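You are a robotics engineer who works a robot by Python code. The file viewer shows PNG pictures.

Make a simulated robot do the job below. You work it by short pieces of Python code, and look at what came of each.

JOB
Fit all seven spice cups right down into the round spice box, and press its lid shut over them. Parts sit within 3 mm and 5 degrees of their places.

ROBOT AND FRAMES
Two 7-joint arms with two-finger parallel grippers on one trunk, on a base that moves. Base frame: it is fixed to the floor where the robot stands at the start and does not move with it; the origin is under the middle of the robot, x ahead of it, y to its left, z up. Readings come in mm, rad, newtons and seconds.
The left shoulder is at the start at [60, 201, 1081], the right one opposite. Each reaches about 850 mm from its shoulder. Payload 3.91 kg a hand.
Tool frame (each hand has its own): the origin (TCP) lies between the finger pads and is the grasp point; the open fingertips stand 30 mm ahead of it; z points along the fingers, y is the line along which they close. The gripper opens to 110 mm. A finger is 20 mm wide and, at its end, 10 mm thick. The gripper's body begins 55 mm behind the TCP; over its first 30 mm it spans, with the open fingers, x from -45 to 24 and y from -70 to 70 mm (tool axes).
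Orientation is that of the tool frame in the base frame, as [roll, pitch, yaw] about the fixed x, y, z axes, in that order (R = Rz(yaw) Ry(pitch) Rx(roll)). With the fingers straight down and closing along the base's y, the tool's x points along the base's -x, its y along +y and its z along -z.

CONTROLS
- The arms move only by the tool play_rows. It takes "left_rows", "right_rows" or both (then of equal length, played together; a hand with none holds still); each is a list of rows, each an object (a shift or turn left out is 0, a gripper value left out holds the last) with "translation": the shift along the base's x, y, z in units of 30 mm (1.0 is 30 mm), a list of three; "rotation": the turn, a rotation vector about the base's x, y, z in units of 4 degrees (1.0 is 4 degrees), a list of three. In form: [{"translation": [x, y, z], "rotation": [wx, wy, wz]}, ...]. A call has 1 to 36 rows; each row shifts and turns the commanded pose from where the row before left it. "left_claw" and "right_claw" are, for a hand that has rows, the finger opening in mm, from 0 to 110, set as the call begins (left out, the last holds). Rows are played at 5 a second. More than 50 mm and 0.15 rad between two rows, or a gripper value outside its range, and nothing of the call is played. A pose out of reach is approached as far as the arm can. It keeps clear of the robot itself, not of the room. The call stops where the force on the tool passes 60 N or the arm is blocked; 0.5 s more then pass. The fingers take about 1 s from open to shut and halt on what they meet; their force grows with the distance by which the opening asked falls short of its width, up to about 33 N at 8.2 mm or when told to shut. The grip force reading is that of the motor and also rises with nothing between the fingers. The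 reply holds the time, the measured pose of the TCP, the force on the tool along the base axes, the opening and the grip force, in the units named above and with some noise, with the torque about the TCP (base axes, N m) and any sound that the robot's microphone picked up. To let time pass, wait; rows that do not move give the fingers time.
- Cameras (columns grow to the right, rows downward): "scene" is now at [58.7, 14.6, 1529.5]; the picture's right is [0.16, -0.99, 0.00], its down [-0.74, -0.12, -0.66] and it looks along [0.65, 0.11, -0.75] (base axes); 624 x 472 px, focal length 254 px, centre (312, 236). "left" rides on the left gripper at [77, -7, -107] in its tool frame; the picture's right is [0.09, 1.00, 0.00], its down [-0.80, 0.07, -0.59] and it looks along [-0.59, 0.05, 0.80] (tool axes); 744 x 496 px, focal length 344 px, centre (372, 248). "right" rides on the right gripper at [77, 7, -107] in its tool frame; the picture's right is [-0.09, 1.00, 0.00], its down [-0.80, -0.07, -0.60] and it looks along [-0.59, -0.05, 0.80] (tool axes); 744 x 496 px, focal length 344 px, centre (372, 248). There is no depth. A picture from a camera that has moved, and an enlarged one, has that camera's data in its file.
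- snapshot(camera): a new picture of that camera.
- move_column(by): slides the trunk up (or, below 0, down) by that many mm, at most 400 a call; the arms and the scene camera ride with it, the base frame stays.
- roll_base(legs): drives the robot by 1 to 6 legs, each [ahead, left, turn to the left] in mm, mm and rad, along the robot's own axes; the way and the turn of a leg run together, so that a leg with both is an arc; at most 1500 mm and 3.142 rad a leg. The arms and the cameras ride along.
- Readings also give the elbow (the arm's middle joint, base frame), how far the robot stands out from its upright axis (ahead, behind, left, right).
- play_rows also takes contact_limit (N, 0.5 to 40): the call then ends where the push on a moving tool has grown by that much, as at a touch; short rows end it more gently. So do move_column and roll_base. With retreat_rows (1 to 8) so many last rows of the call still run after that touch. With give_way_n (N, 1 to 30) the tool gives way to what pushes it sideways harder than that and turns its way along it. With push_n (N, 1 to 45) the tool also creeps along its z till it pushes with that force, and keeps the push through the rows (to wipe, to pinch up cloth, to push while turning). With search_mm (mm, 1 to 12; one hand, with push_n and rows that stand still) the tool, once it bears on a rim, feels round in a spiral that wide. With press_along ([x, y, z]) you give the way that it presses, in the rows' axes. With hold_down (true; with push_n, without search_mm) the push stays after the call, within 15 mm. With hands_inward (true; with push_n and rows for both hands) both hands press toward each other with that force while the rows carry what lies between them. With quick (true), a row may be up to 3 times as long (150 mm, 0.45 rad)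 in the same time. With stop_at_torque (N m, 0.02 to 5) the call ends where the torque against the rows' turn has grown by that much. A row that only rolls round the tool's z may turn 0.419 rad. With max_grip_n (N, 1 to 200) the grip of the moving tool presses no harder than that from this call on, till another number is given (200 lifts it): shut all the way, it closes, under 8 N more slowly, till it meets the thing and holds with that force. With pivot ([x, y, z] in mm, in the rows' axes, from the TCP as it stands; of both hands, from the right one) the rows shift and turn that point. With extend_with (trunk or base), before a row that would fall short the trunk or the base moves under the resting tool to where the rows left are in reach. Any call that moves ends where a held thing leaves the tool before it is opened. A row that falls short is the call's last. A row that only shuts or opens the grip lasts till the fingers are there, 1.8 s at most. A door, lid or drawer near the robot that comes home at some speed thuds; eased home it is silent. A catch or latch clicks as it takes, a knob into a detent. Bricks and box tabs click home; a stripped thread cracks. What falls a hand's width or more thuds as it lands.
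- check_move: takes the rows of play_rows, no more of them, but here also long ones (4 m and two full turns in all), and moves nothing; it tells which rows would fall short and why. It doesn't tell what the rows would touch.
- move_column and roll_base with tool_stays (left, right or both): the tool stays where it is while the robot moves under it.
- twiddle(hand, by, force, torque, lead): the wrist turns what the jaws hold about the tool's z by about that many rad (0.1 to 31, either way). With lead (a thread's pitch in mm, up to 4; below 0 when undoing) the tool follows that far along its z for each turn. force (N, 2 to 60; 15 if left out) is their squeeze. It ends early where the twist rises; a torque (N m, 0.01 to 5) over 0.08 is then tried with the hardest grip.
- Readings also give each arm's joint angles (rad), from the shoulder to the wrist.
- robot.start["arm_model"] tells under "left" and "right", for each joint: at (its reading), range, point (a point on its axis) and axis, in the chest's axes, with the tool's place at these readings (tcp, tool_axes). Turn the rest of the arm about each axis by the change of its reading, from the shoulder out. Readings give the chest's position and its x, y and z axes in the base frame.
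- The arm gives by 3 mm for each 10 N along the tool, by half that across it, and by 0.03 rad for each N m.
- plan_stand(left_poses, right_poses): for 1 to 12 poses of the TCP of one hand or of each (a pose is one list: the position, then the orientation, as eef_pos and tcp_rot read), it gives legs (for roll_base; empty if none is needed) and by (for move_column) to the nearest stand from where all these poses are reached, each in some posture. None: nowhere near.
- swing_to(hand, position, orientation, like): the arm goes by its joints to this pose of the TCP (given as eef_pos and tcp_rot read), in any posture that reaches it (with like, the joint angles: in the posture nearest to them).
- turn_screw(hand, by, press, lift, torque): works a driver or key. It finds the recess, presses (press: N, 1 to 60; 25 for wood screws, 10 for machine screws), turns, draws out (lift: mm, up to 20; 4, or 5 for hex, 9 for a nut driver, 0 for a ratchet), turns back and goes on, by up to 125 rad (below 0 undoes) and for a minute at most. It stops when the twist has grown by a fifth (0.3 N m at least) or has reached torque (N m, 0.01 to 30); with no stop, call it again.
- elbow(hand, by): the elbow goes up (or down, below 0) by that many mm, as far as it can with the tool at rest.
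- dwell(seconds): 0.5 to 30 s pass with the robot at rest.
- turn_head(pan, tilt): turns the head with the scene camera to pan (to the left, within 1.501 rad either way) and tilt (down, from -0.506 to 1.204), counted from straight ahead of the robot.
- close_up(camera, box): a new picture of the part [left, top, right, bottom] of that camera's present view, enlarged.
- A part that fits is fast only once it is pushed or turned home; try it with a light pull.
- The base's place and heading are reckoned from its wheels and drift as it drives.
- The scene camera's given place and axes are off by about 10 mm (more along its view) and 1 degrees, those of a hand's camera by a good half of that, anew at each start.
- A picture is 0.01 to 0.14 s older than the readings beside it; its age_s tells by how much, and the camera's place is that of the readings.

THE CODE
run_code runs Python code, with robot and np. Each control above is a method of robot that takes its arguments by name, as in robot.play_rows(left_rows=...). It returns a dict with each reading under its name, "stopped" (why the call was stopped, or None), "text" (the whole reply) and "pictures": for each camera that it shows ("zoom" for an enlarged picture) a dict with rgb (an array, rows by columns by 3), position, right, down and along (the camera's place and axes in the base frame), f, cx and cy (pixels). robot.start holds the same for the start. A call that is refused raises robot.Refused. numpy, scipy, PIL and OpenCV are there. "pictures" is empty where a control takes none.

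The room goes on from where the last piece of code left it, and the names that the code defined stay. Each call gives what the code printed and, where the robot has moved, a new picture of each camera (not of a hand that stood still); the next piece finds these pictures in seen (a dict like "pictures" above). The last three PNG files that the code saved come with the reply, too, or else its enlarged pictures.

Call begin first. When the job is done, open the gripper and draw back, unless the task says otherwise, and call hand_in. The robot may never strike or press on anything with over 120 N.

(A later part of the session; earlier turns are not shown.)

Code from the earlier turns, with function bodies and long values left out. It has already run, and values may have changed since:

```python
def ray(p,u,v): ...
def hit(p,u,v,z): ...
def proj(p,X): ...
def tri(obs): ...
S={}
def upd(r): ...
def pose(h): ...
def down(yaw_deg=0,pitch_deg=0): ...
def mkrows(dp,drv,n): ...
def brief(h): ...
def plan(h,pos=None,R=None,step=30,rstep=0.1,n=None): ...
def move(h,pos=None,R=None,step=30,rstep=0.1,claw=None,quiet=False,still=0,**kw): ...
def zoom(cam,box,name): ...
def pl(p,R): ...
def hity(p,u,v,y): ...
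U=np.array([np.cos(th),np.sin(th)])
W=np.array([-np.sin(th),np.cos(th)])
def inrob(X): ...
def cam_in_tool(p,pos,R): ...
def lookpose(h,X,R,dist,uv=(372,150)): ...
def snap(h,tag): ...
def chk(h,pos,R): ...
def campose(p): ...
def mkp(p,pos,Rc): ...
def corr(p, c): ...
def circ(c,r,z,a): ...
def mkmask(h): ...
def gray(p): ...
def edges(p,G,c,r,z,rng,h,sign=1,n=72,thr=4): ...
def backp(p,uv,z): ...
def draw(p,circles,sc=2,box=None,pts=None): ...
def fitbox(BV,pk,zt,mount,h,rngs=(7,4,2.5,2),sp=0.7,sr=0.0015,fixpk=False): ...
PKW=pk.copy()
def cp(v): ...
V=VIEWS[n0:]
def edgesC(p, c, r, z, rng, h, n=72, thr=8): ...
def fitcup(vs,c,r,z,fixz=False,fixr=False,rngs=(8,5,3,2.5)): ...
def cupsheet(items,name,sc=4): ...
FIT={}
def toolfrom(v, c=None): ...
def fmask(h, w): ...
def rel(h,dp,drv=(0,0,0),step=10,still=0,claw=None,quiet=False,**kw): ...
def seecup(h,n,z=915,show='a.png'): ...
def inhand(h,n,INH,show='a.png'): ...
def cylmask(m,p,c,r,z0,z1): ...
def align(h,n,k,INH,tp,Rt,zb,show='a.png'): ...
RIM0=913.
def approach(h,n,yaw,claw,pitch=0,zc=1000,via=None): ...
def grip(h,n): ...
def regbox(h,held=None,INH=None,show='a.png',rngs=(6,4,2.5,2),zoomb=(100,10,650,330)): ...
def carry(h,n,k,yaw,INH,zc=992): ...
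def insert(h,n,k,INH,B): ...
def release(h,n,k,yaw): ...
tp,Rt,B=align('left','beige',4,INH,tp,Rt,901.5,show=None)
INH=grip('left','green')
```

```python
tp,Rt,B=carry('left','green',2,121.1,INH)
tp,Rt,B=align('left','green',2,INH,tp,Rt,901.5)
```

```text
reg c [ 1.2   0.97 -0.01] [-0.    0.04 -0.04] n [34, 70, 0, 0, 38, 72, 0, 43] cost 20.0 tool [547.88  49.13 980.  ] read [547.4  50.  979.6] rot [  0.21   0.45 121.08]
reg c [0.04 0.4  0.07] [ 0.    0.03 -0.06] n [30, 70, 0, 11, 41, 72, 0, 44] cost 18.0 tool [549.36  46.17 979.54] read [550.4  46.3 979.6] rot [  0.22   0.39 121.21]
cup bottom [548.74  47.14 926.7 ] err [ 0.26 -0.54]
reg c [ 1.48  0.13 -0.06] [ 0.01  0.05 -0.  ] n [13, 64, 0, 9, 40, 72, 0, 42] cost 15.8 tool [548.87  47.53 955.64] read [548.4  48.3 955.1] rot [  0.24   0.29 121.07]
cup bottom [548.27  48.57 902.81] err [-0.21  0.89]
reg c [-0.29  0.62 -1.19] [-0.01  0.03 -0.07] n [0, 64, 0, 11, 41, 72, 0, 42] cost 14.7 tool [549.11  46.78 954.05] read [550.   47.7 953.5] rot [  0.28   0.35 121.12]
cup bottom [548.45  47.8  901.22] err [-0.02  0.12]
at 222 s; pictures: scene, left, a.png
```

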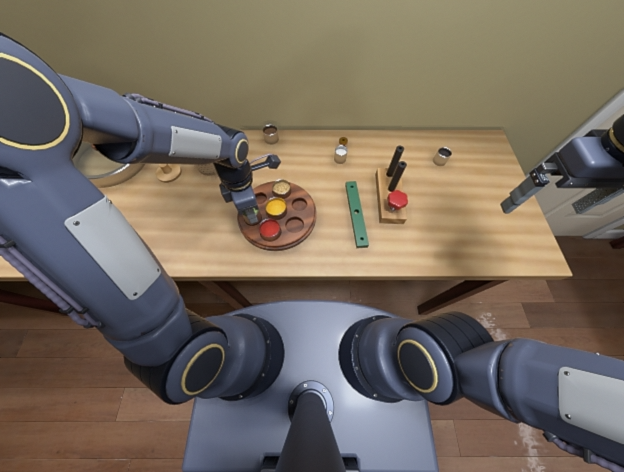

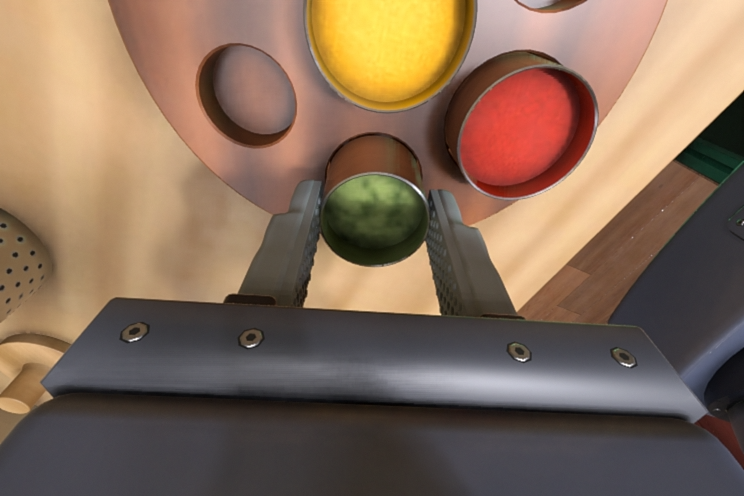

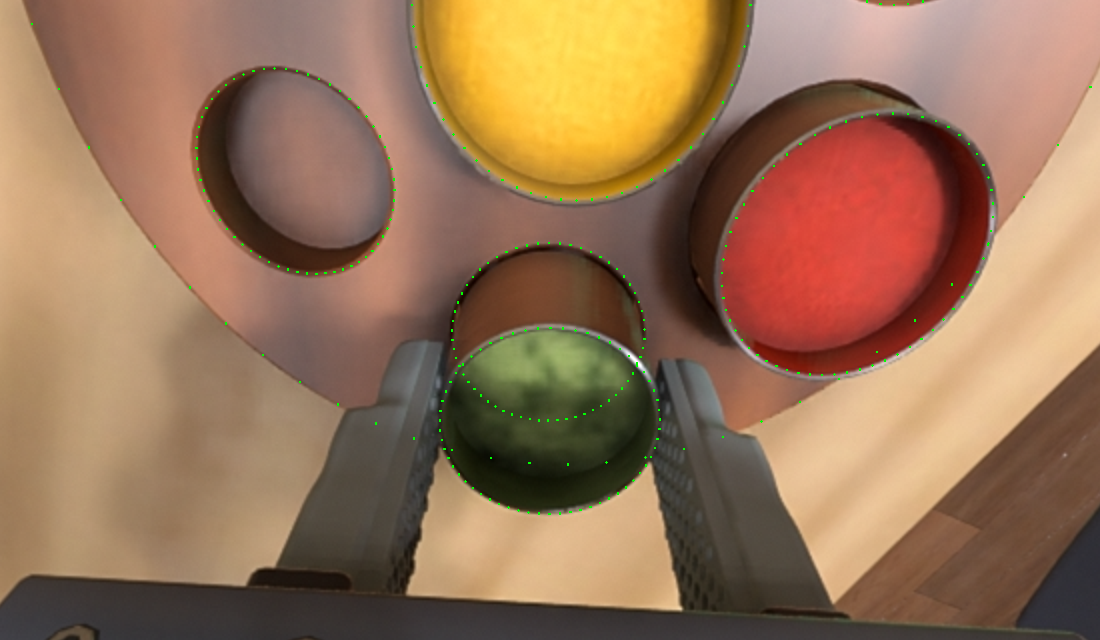

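```python
if insert('left','green',2,INH,B): release('left','green',2,121.1)
```

```text
left pos [549.2  46.3 935.1] rot_rel [  0.3   0.5 121.2] F [0.3, 0.5, -0.6] T [-0.02, 0.0, 0.0] w 45.1 g 15.6 stop stopped in row 10 (left hand): the force on the tool changed by as much as was asked; the commanded pose now lies on the row's line, as far along as the tool got t 225.7
left pos [549.3  46.  935. ] rot_rel [  0.4   0.2 121.1] F [-0.4, 1.1, 4.3] T [0.07, 0.09, -0.01] w 45.1 g 16.3 stop None t 226.8
in hand now [-0.79 -0.59 12.83] r 22.89 [48]
bottom z 882.2 882.1
left pos [549.3  44.8 934.8] rot_rel [  0.4   0.2 121.1] F [-0.4, 0.9, -0.3] T [-0.01, -0.02, -0.01] w 54.7 g 0.1 stop None t 229.4
reg c [ 1.01 -1.69  0.33] [ 0.    0.1  -0.12] n [71, 11, 53, 72, 61, 43, 82] cost 40.2 tool [ 571.97   10.6  1004.17] read [ 572.1   10.8 1004.2] rot [ 1.0000e-01 -8.0000e-02  1.2123e+02]
rim [548.84  46.12  22.27 923.  ] vs pocket [ 0.36 -1.56] [72]
at 233 s; pictures: scene, left, b.png, a.png
```

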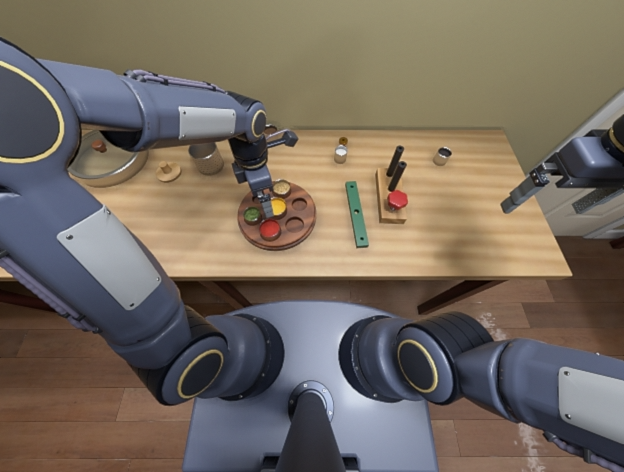

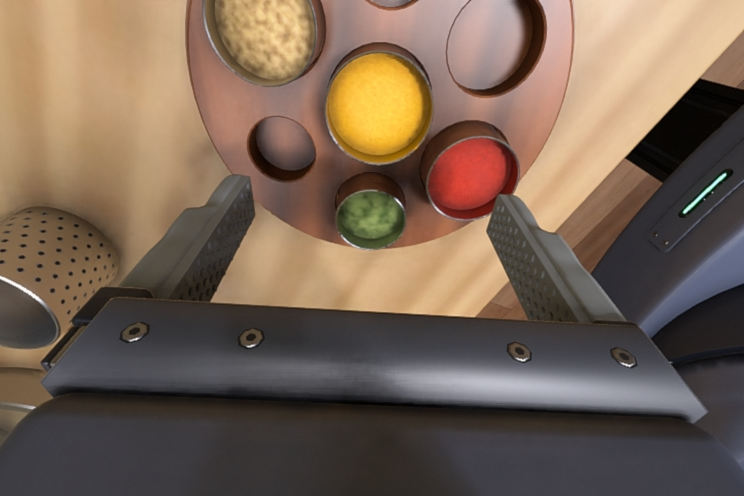

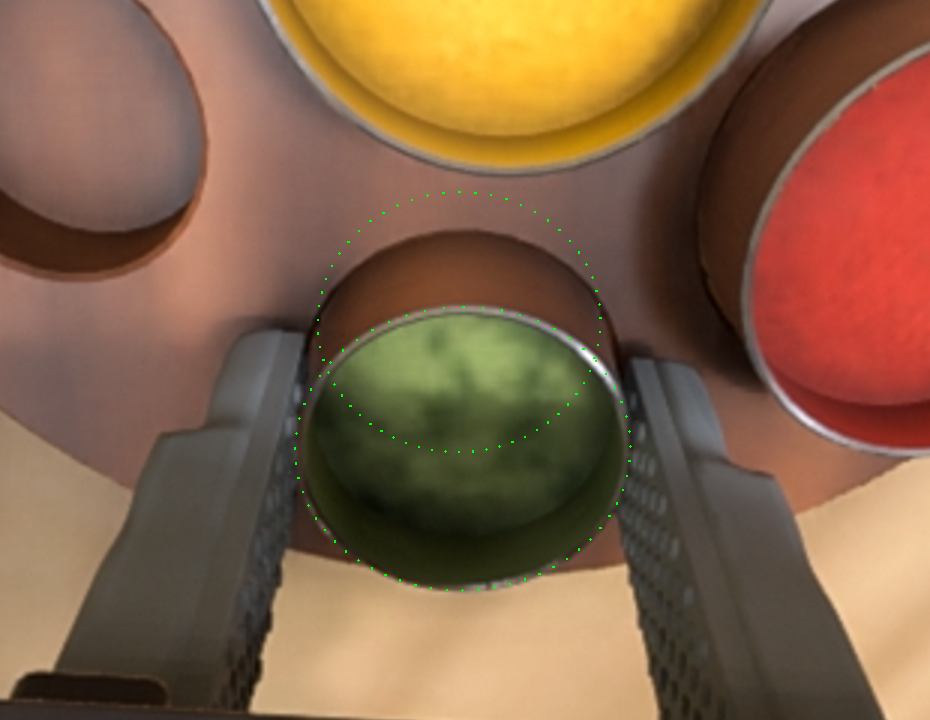

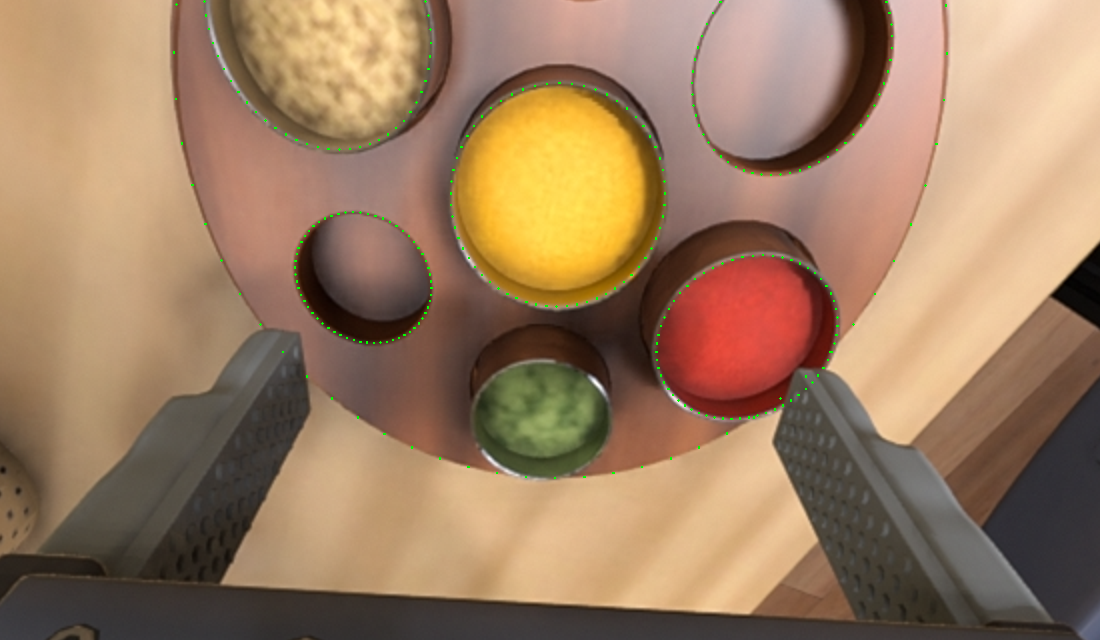

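```python
q=cp(V[3])
for uv in((100,166),(372,181),(650,198)):
    X=hit(q,*uv,873); print('wall',X[:2]@U,X[:2]@W)
FIT['brown'][:2]=[877.6,85.2]; print(FIT['brown'][:2]@U)
def approach_t(h,n,yaw,pitch,claw):
    R_=down(yaw,pitch); ax=R_.apply([0,0,1])
    T=lambda: np.r_[FIT[n][:2],RIM0-12]-20*ax
    r=move(h,T()-75*ax,R_,claw=claw,step=30,rstep=0.13,quiet=True); assert not r['stopped'],r['stopped']
    r=move(h,T()-40*ax,R_,step=12,quiet=True,contact_limit=5); assert not r['stopped'],r['stopped']
    x,tp,Rt,v=seecup(h,n,z=RIM0); assert np.linalg.norm(x[:2]-FIT[n][:2])<7
    FIT[n]=x
    return T(),tp,ax
move('left',[660,60,1020],down(20),step=30,rstep=0.13,quiet=True)
T,tp,ax=approach_t('left','brown',10,-17,72); print(T,tp+40*ax)
```

```text
wall 930.0650728017457 -293.9331921962632
wall 924.0969893012901 -76.25062622665381
wall 919.8636924532327 156.7060436143992
878.8193727425346
brown fit [878.28  84.31  23.36 913.  ] [72] tool(cam) [861.1  83.  958.2] tool(read) [860.6  81.8 958.6] rot [  1.55 -17.26  10.37]
[872.52444913  83.2951696  920.12609512] [872.59615659  84.99718436 919.93716119]
at 240 s; pictures: scene, left, a.png
```

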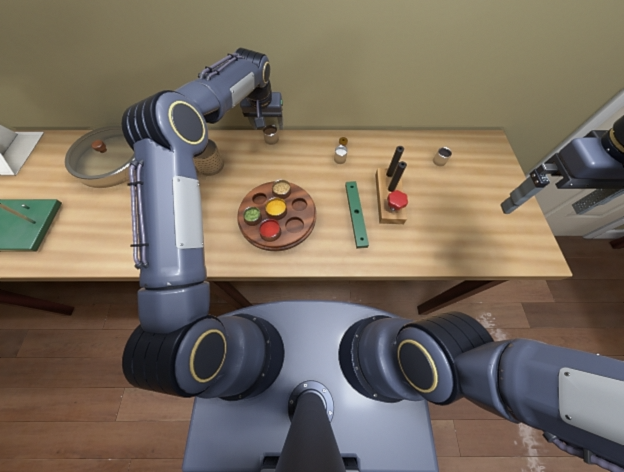

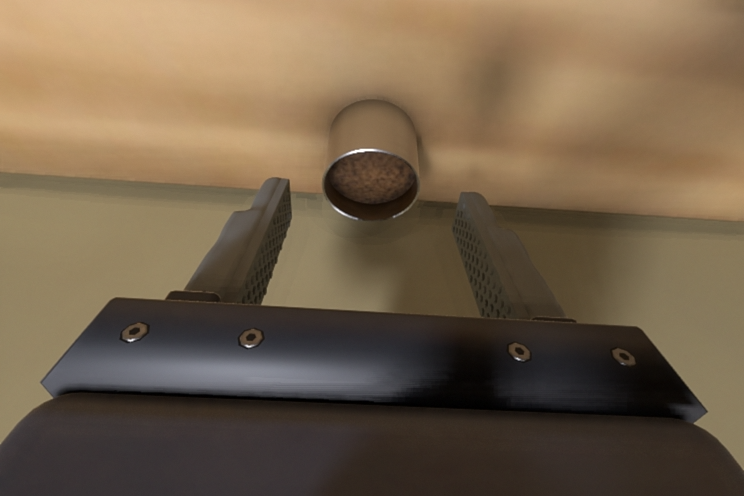

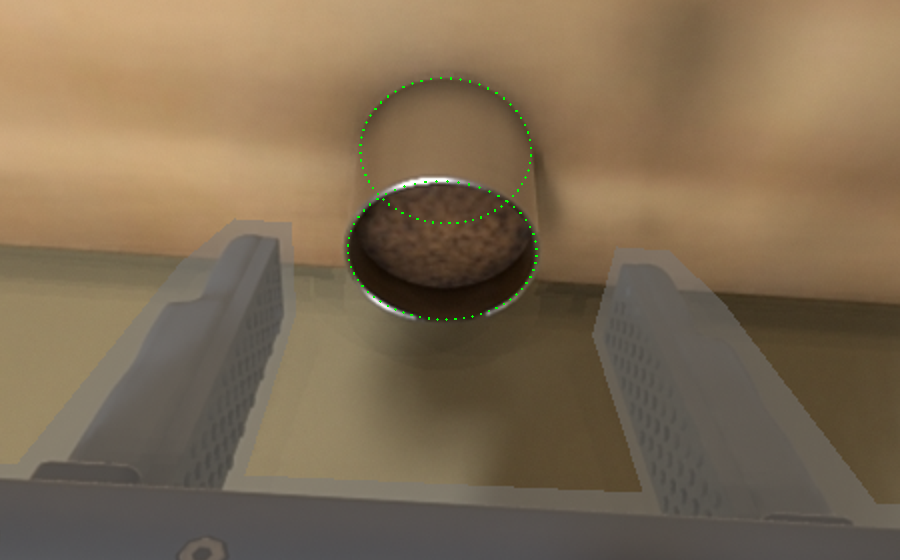

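```python
r=rel('left',T-tp,step=8,contact_limit=4); assert not r['stopped']
x,tp,Rt,v=seecup('left','brown',z=RIM0); print(T-tp)
rel('left',[0,0,0],claw=0,max_grip_n=18,still=5)
zg=S['left_eef_pos'][2]
rel('left',[-8,-1.5,20],step=6)
```

```text
left pos [872.5  83.4 920.4] rot_rel [  1.5 -17.3  10.3] F [0.2, 0.3, 0.0] T [0.04, 0.02, 0.0] w 72.6 g 0.0 stop None t 242.5
brown fit [878.1   83.6   23.19 913.  ] [72] tool(cam) [873.   81.6 920.8] tool(read) [872.5  83.4 920.4] rot [  1.55 -17.2   10.47]
[-0.43143363  1.66837859 -0.65646423]
left pos [873.6  83.4 918.8] rot_rel [  1.4 -17.3  10.4] F [-0.2, 0.3, 0.4] T [-0.01, 0.01, 0.02] w 48.0 g 16.2 stop None t 245.6
left pos [864.7  81.1 941.4] rot_rel [  1.4 -17.3  10.4] F [-0.9, 0.7, -0.7] T [0.01, 0.02, -0.02] w 48.0 g 16.2 stop None t 247.3
at 247 s; pictures: scene, left, a.png
```

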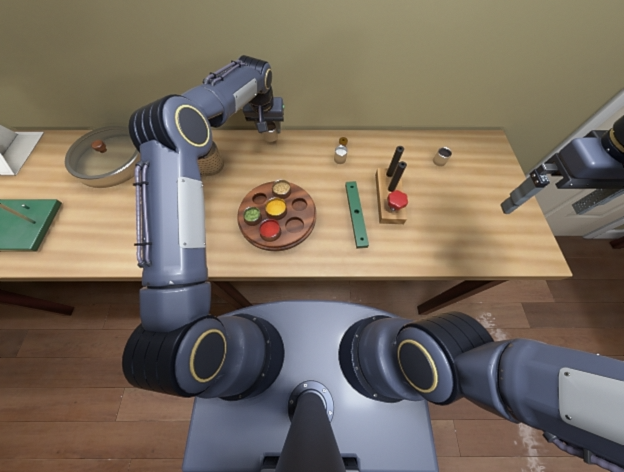

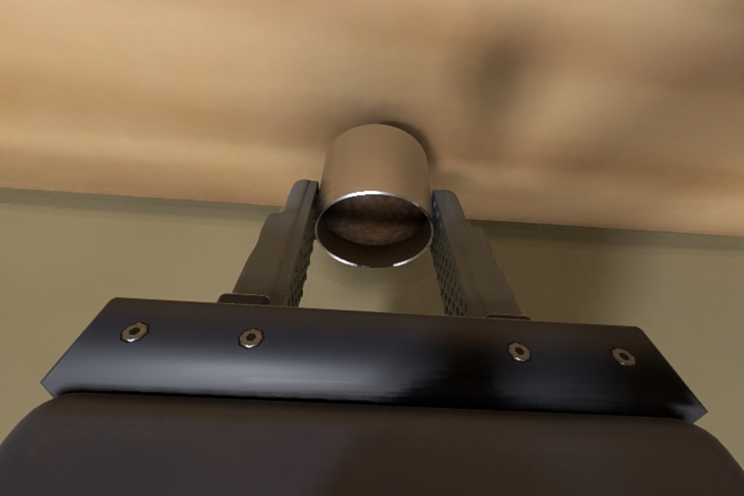

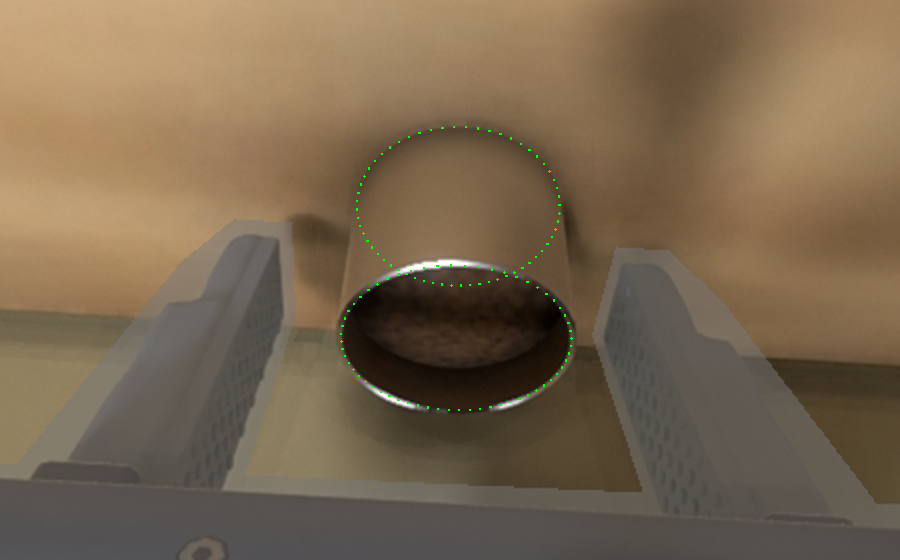

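```python
def setdown(h,n,xy,zg,off):
    p0,R0=pose(h)
    r=rel(h,[xy[0]-off[0]-p0[0],xy[1]-off[1]-p0[1],0],step=15,quiet=True); assert not r['stopped']
    r=rel(h,[0,0,zg+5-pose(h)[0][2]],step=8,quiet=True,contact_limit=4)
    r=rel(h,[0,0,-9],step=2,contact_limit=3.5)
    assert abs(pose(h)[0][2]-zg)<3.5
    FIT[n][:2]=pose(h)[0][:2]+off
    rel(h,[0,0,0],claw=S[h+'_width']+22,still=4,quiet=True)
    rel(h,-45*R0.apply([0,0,1]),step=10)
setdown('left','brown',[765,40],919.7,np.array([5.5,1.0]))
approach('left','brown',61.2,72)
INH=grip('left','brown')
```

```text
left pos [759.9  40.  920.9] rot_rel [  1.4 -17.   10.2] F [-0.6, -1.1, -0.6] T [-0.01, 0.0, -0.01] w 48.0 g 15.8 stop stopped in row 5 (left hand): the force on the tool changed by as much as was asked; the commanded pose now lies on the row's line, as far along as the tool got t 251.9
left pos [747.4  36.7 963.1] rot_rel [  1.5 -16.7  10.4] F [0.0, 0.2, 0.6] T [0.01, 0.01, 0.0] w 69.7 g 0.1 stop None t 254.9
brown fit [765.65  40.83  23.53 913.  ] [72] tool(cam) [765.3  41.3 957.3] tool(read) [765.   41.5 956.8] rot [-0.18 -0.17 61.  ]
left pos [766.5  40.6 924.9] rot_rel [-0.2 -0.1 61. ] F [-0.1, 0.1, -0.2] T [-0.01, 0.03, -0.01] w 72.1 g 0.1 stop None t 261.9
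brown fit [766.69  41.4   23.93 913.  ] [72] tool(cam) [765.6  40.7 925.8] tool(read) [766.5  40.6 924.9] rot [-0.11 -0.17 60.99]
off [1.12 0.74]
left pos [766.   41.8 927.1] rot_rel [-0.2 -0.1 61.2] F [0.1, -1.2, 1.4] T [-0.01, -0.05, 0.0] w 47.9 g 15.7 stop None t 265.5
brown fit [766.21  40.19  23.87 913.  ] [47] tool(cam) [765.9  40.7 926.2] tool(read) [766.   41.8 927.1] rot [-0.19 -0.1  61.22]
in hand [ 2.13567878e-03 -3.99758709e-01  1.36311695e+01] width 47.9
left pos [766.9  41.7 991. ] rot_rel [-0.2 -0.1 61.2] F [-0.5, -0.1, -0.1] T [0.03, -0.01, -0.01] w 47.9 g 15.8 stop None t 268.3
in hand now [ 0.2  -0.21 13.63] r 23.9 [50]
at 269 s; pictures: scene, left, a.png, b.png
```

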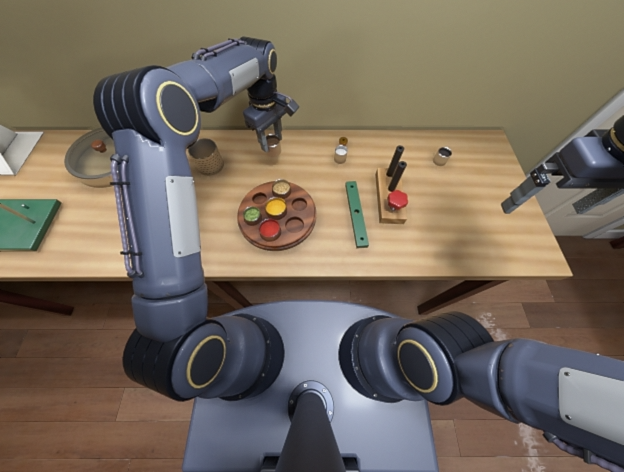

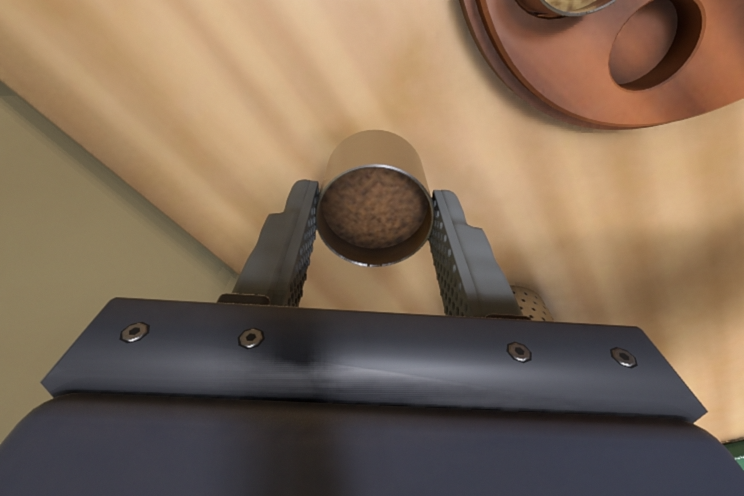

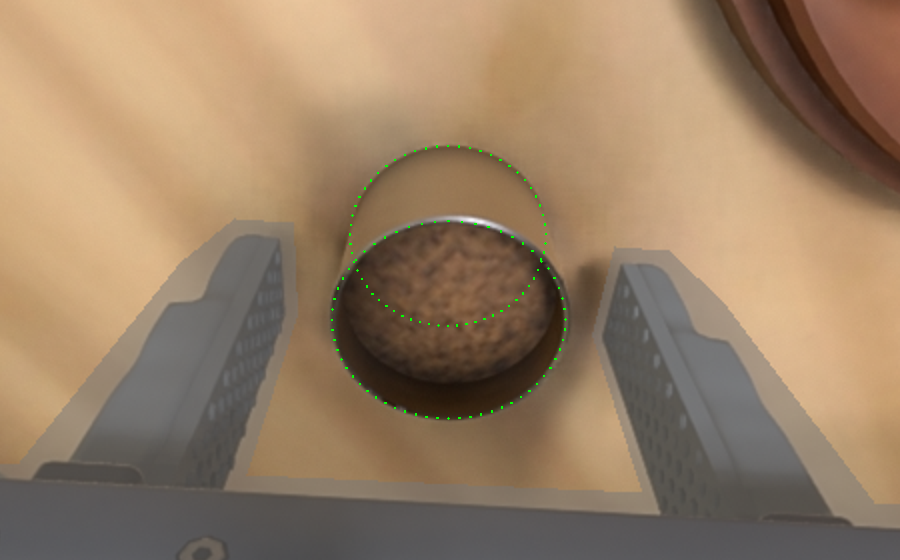

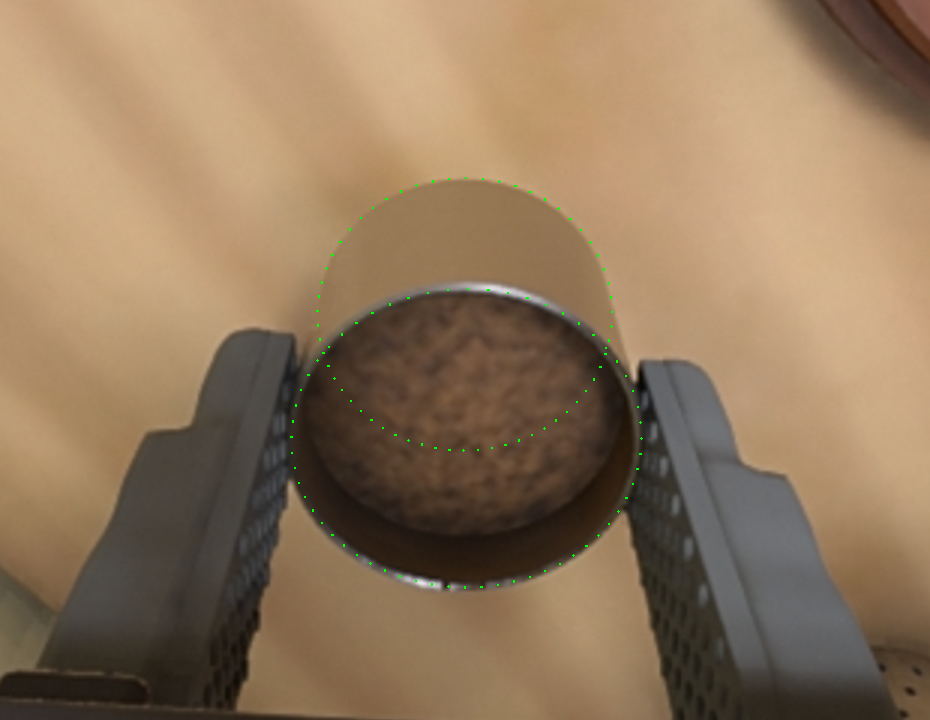

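```python
tp,Rt,B=carry('left','brown',6,61.2,INH,zc=995)
tp,Rt,B=align('left','brown',6,INH,tp,Rt,901.5)
```

```text
reg c [ 0.43 -0.1  -0.76] [ 0.   -0.01 -0.02] n [0, 35, 30, 31, 23, 0, 7, 32] cost 11.9 tool [550.07 -69.44 980.53] read [549.5 -68.2 980.1] rot [-0.15 -0.08 61.3 ]
reg c [ 0.36 -0.02 -0.89] [ 0.   -0.01 -0.02] n [0, 34, 29, 31, 23, 0, 7, 33] cost 11.9 tool [550.14 -69.5  980.67] read [549.4 -68.2 980.2] rot [-0.16 -0.08 61.3 ]
cup bottom [550.35 -69.86 927.04] err [-0.56 -0.1 ]
reg c [ 0.79  0.17 -0.09] [-0.    0.03 -0.04] n [0, 29, 0, 26, 22, 0, 0, 29] cost 7.9 tool [550.45 -70.07 957.25] read [551.8 -71.2 956.8] rot [-7.000e-02 -2.000e-02  6.128e+01]
cup bottom [550.58 -70.39 903.62] err [-0.33 -0.64]
reg c [-0.25  0.66  0.08] [-0.02 -0.01 -0.04] n [0, 29, 0, 24, 22, 0, 0, 33] cost 8.3 tool [550.39 -69.73 956.19] read [550.3 -69.7 956.8] rot [-1.400e-01 -6.000e-02  6.123e+01]
cup bottom [550.58 -70.08 902.56] err [-0.33 -0.33]
at 277 s; pictures: scene, left, a.png
```

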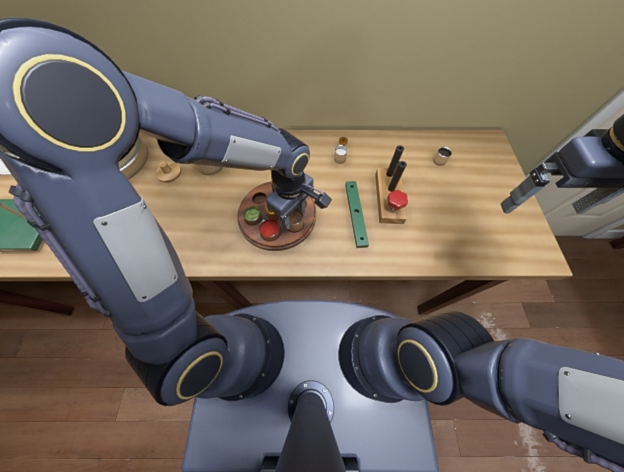

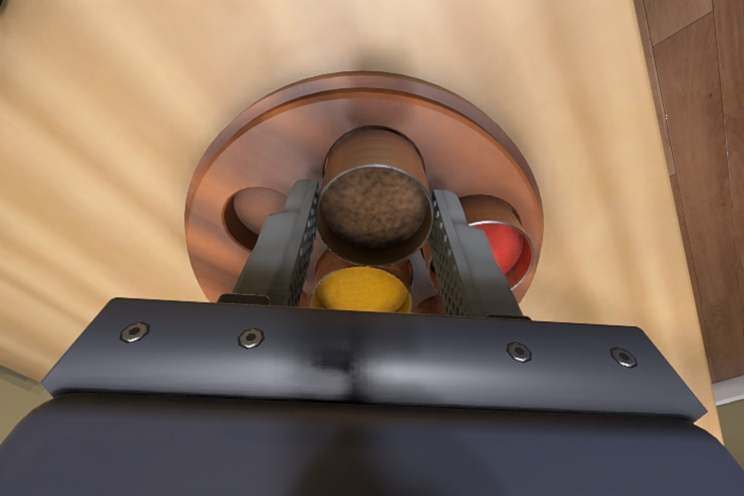

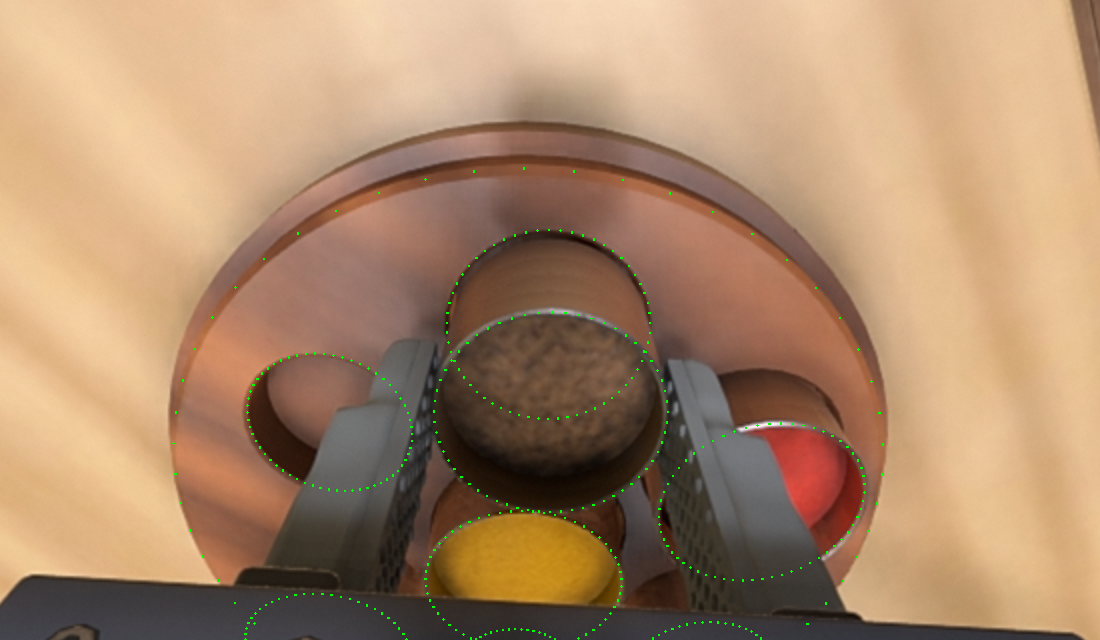

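```python
if insert('left','brown',6,INH,B): release('left','brown',6,61.2)
```

```text
left pos [551.2 -69.7 936.6] rot_rel [-0.1 -0.1 61.2] F [0.1, 0.8, -1.2] T [0.01, -0.01, 0.0] w 47.9 g 15.7 stop stopped in row 11 (left hand): the force on the tool changed by as much as was asked; the commanded pose now lies on the row's line, as far along as the tool got t 280.7
left pos [551.2 -70.  936.5] rot_rel [-0.1 -0.1 61.4] F [-2.2, 2.2, 7.3] T [0.01, -0.05, 0.01] w 47.9 g 16.2 stop None t 281.8
in hand now [ 0.53 -0.86 13.63] r 23.94 [49]
bottom z 882.9 881.7
left pos [550.7 -69.2 936.4] rot_rel [-0.  -0.  61.3] F [-0.3, 0.4, 0.4] T [-0.04, -0.01, -0.01] w 56.9 g 0.0 stop None t 284.4
reg c [ 0.92 -1.19  0.48] [ 0.05  0.02 -0.1 ] n [59, 68, 72, 62, 55, 72, 41] cost 41.5 tool [ 561.73  -46.57 1003.68] read [ 562.8  -47.8 1003.8] rot [-1.000e-02  1.200e-01  6.122e+01]
rim [551.73 -70.24  23.39 923.  ] vs pocket [ 0.81 -0.48] [72]
at 288 s; pictures: scene, left, b.png, a.png
```

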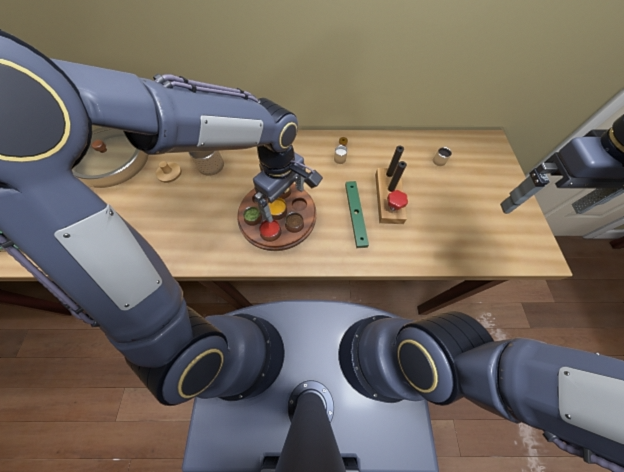

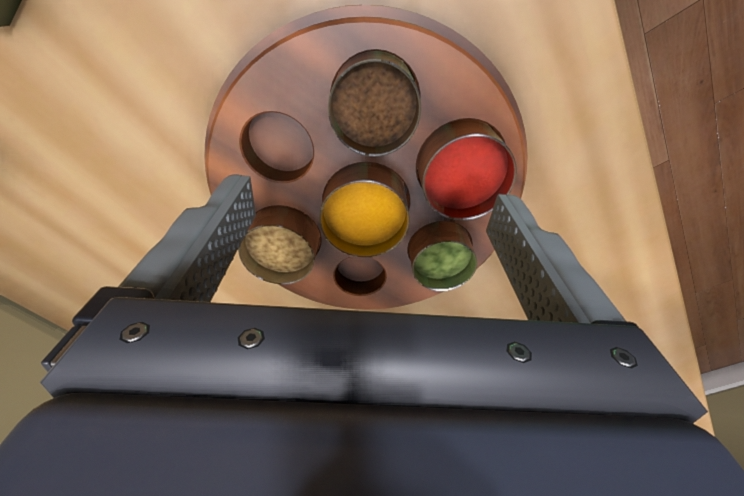

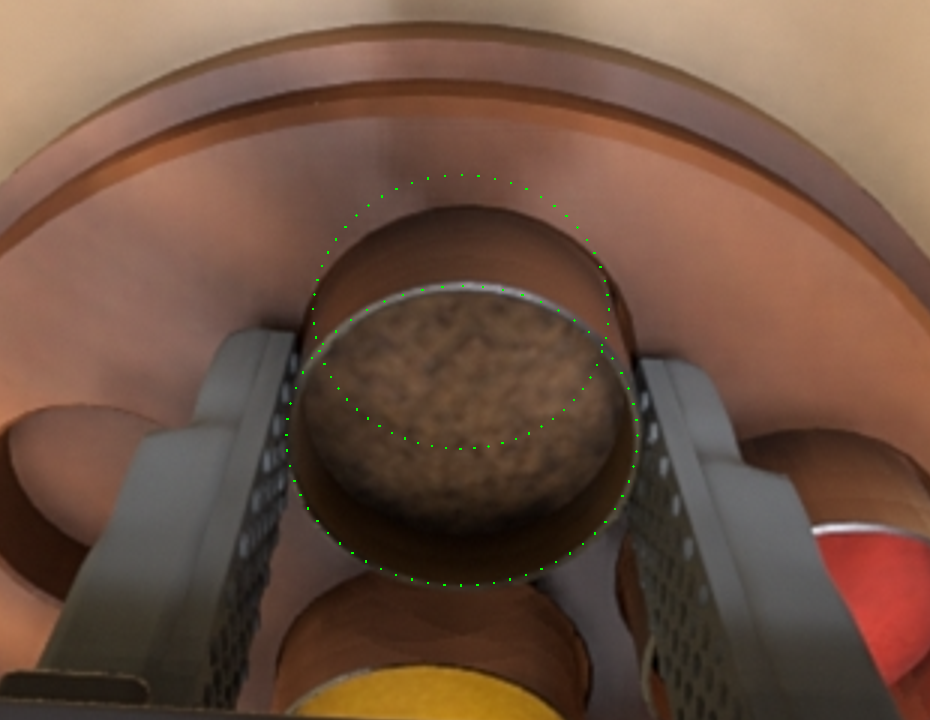

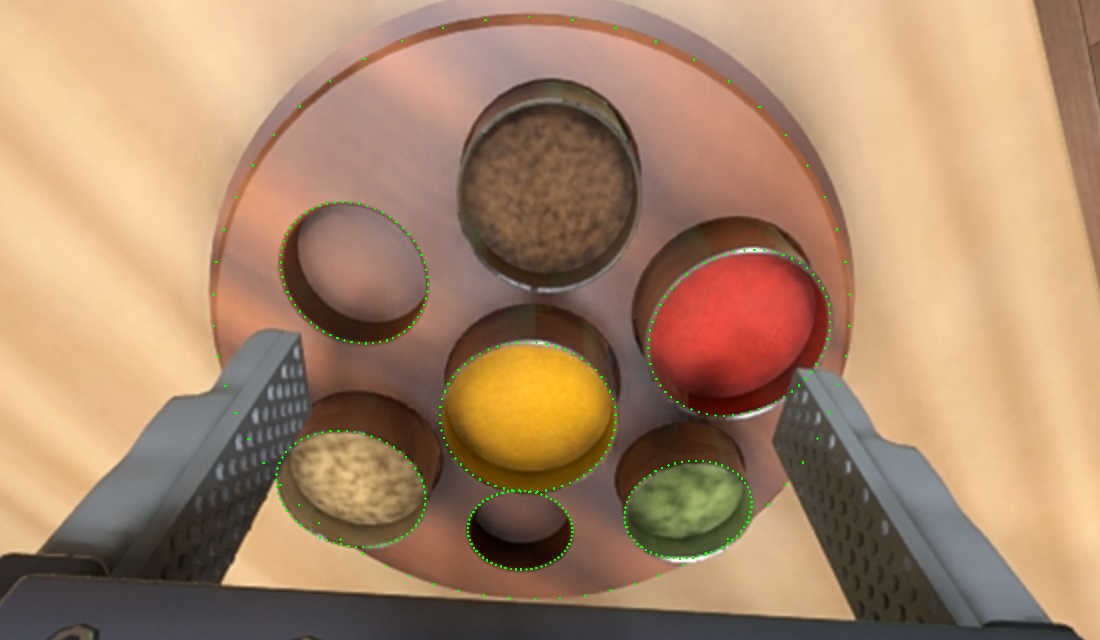

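```python
FIT['white'][:2]=[832.5,-159.5]
move('left',[700,-90,1020],down(10),step=30,rstep=0.13,quiet=True)
T,tp,ax=approach_t('left','white',0,-17,64); print(T,tp+40*ax)
r=rel('left',T-tp,step=8,contact_limit=4); assert not r['stopped']
x,tp,Rt,v=seecup('left','white',z=RIM0); print(x[:2]-tp[:2])
```

```text
white fit [ 832.11 -160.83   19.67  913.  ] [72] tool(cam) [ 816.5 -160.5  956.5] tool(read) [ 816.  -160.6  955.8] rot [ 1.400e-01 -1.692e+01  1.000e-02]
[ 826.25837131 -160.82736696  920.12609512] [ 828.2359526  -160.54610385  918.26167187]
left pos [ 825.2 -158.2  919.8] rot_rel [  0.1 -16.9   0.2] F [0.5, -0.1, -0.4] T [-0.02, 0.04, -0.01] w 64.3 g 0.1 stop None t 296.2
white fit [ 831.91 -160.37   19.52  913.  ] [72] tool(cam) [ 826.6 -159.7  919.4] tool(read) [ 825.2 -158.2  919.8] rot [ 4.00e-02 -1.69e+01 -1.00e-02]
[ 5.28912583 -0.61871392]
at 297 s; pictures: scene, left, a.png
```

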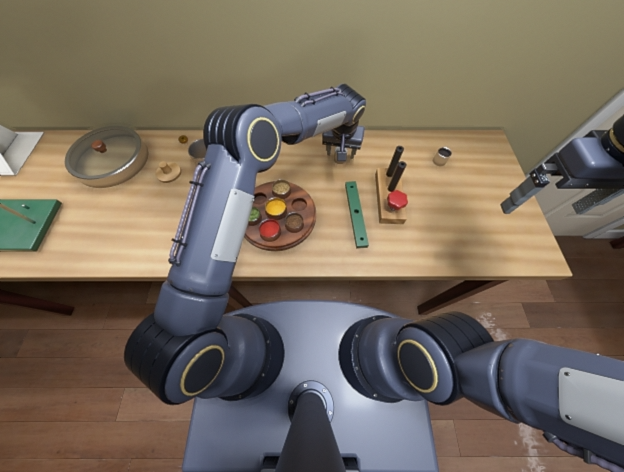

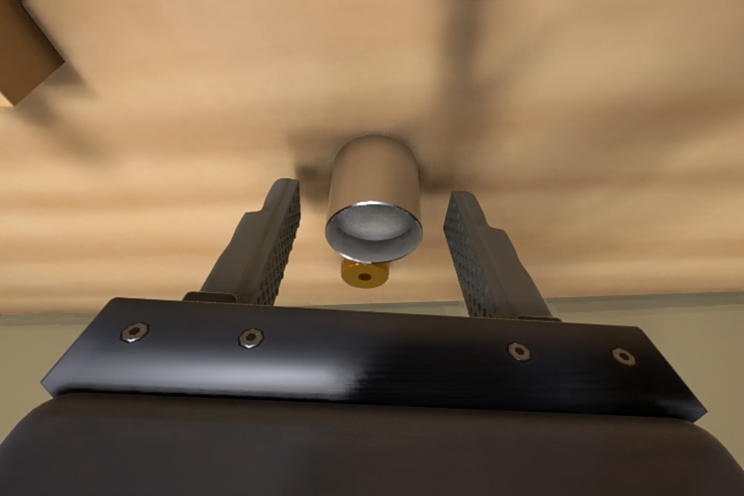

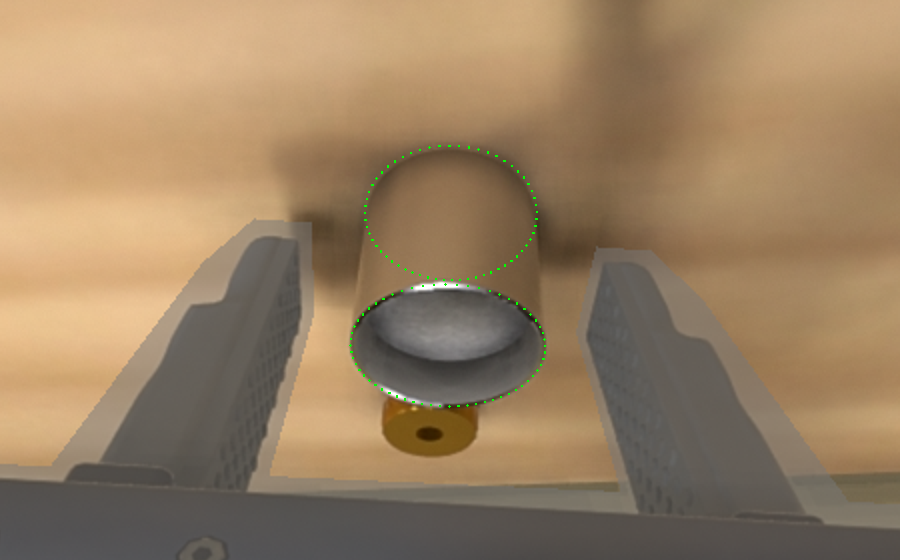

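```python
rel('left',[0,0,0],claw=0,max_grip_n=18,still=5)
rel('left',[-4,0,20],step=6)
setdown('left','white',[765,10],919.7,np.array([5.5,0.0]))
approach('left','white',61.2,64)
INH=grip('left','white')
```

```text
left pos [ 825.2 -158.4  919.8] rot_rel [  0.1 -17.    0. ] F [0.1, 0.0, 0.1] T [-0.02, 0.01, -0.03] w 39.6 g 16.1 stop None t 299.5
left pos [ 820.9 -159.1  941.1] rot_rel [  0.  -16.8  -0. ] F [-0.4, 0.1, 0.2] T [-0.01, 0.02, -0.02] w 39.6 g 16.3 stop None t 300.8
left pos [761.1   9.5 921. ] rot_rel [  0. -17.  -0.] F [0.4, -0.1, -0.6] T [0.0, -0.01, 0.0] w 39.6 g 15.6 stop stopped in row 5 (left hand): the force on the tool changed by as much as was asked; the commanded pose now lies on the row's line, as far along as the tool got t 306.1
left pos [748.   10.6 963.8] rot_rel [  0.1 -16.8   0.1] F [0.2, -0.3, 0.3] T [-0.03, -0.01, -0.03] w 61.3 g 0.0 stop None t 309.1
white fit [767.54  11.42  19.04 913.  ] [72] tool(cam) [767.   10.7 955.5] tool(read) [768.7  11.6 956.4] rot [-2.000e-02  2.900e-01  6.121e+01]
left pos [766.3  10.9 926.2] rot_rel [-0.   0.3 61.2] F [0.1, 0.6, 0.2] T [0.01, -0.01, 0.01] w 64.6 g 0.1 stop None t 315.6
white fit [768.33  10.53  18.84 913.  ] [72] tool(cam) [767.1  10.5 926.1] tool(read) [766.3  10.9 926.2] rot [-0.24  0.3  61.22]
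off [ 1.25 -0.02]
left pos [766.2   8.9 926.9] rot_rel [ 0.1  0.  61.2] F [-0.2, -0.7, 1.1] T [0.01, -0.02, 0.0] w 39.4 g 15.4 stop None t 318.7
white fit [767.69  10.8   19.15 913.  ] [48] tool(cam) [766.5   9.5 927.8] tool(read) [766.2   8.9 926.9] rot [ 0.11  0.09 61.2 ]
in hand [-1.4516821  -0.46204722 14.34639648] width 39.4
left pos [768.2  10.4 991.3] rot_rel [ 0.1  0.  61.2] F [0.7, -0.2, -0.3] T [0.01, 0.01, 0.01] w 39.4 g 15.9 stop None t 321.6
in hand now [-1.73 -0.23 14.35] r 19.43 [50]
at 322 s; pictures: scene, left, a.png, b.png
```

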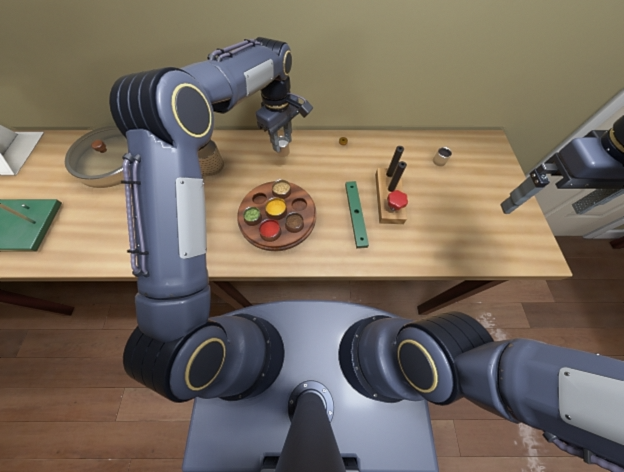

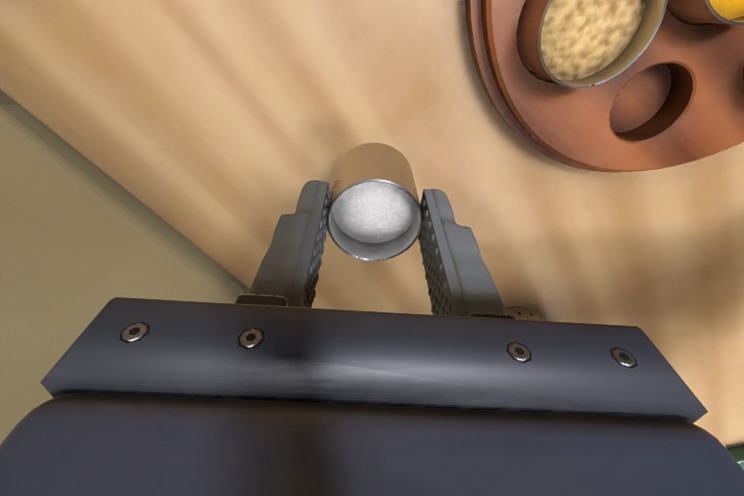

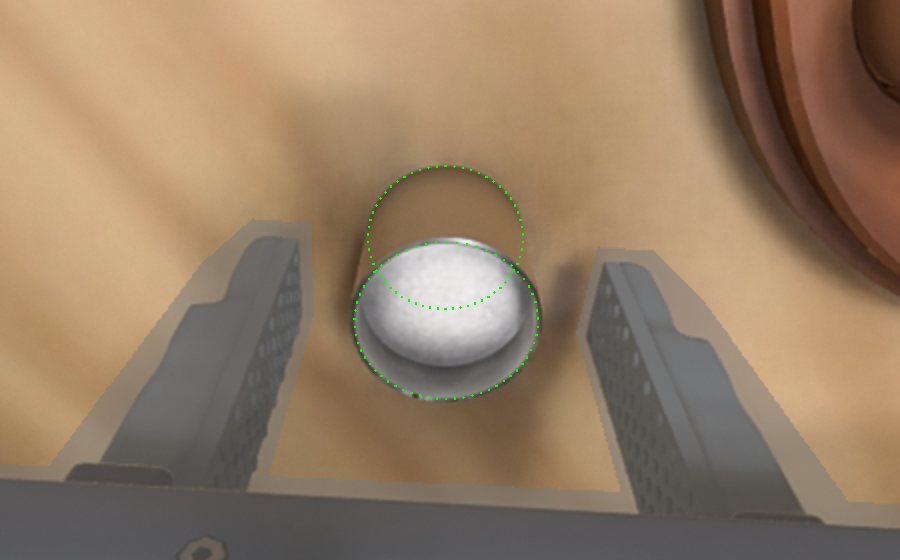

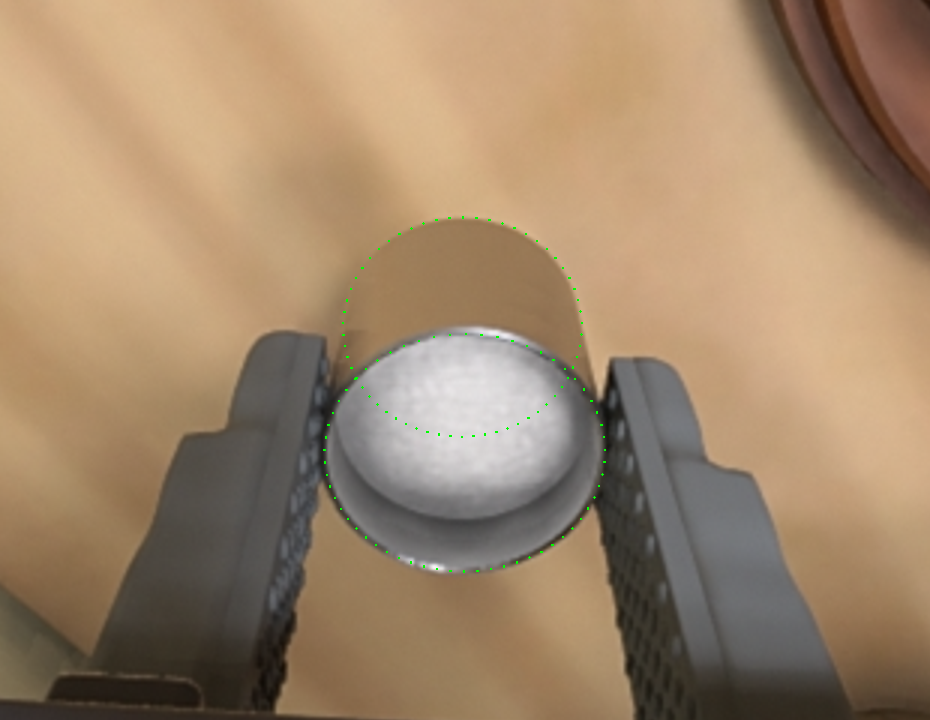

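```python
INH=np.array([-1.0,-0.25,13.6])
tp,Rt,B=carry('left','white',3,61.2,INH,zc=995)
tp,Rt,B=align('left','white',3,INH,tp,Rt,901.5)
```

```text
reg c [0.45 0.56 0.51] [-0.02  0.01 -0.06] n [33, 0, 42, 13, 72, 72, 0, 41] cost 11.0 tool [614.83  47.31 981.11] read [616.8  46.5 981. ] rot [ 0.15  0.12 61.27]
reg c [ 1.53  0.08 -0.37] [-0.    0.05 -0.04] n [33, 0, 41, 12, 72, 72, 0, 44] cost 11.4 tool [615.74  47.99 980.27] read [617.   48.1 979.5] rot [ 0.12  0.07 61.22]
cup bottom [616.32  48.81 926.67] err [ 0.09 -0.35]
reg c [ 1.43 -0.09  0.09] [-0.01  0.04 -0.01] n [21, 0, 41, 10, 72, 72, 0, 39] cost 8.9 tool [616.5   49.48 954.86] read [617.5  49.5 954. ] rot [2.000e-02 2.300e-01 6.124e+01]
cup bottom [617.01  50.15 901.25] err [0.77 0.98]
reg c [1.1  0.02 0.09] [-0.    0.02 -0.01] n [6, 0, 41, 12, 72, 72, 0, 38] cost 7.1 tool [615.48  48.67 955.29] read [617.5  48.5 955.8] rot [ 0.1   0.12 61.29]
cup bottom [616.04  49.45 901.69] err [-0.2   0.29]
at 330 s; pictures: scene, left, a.png
```

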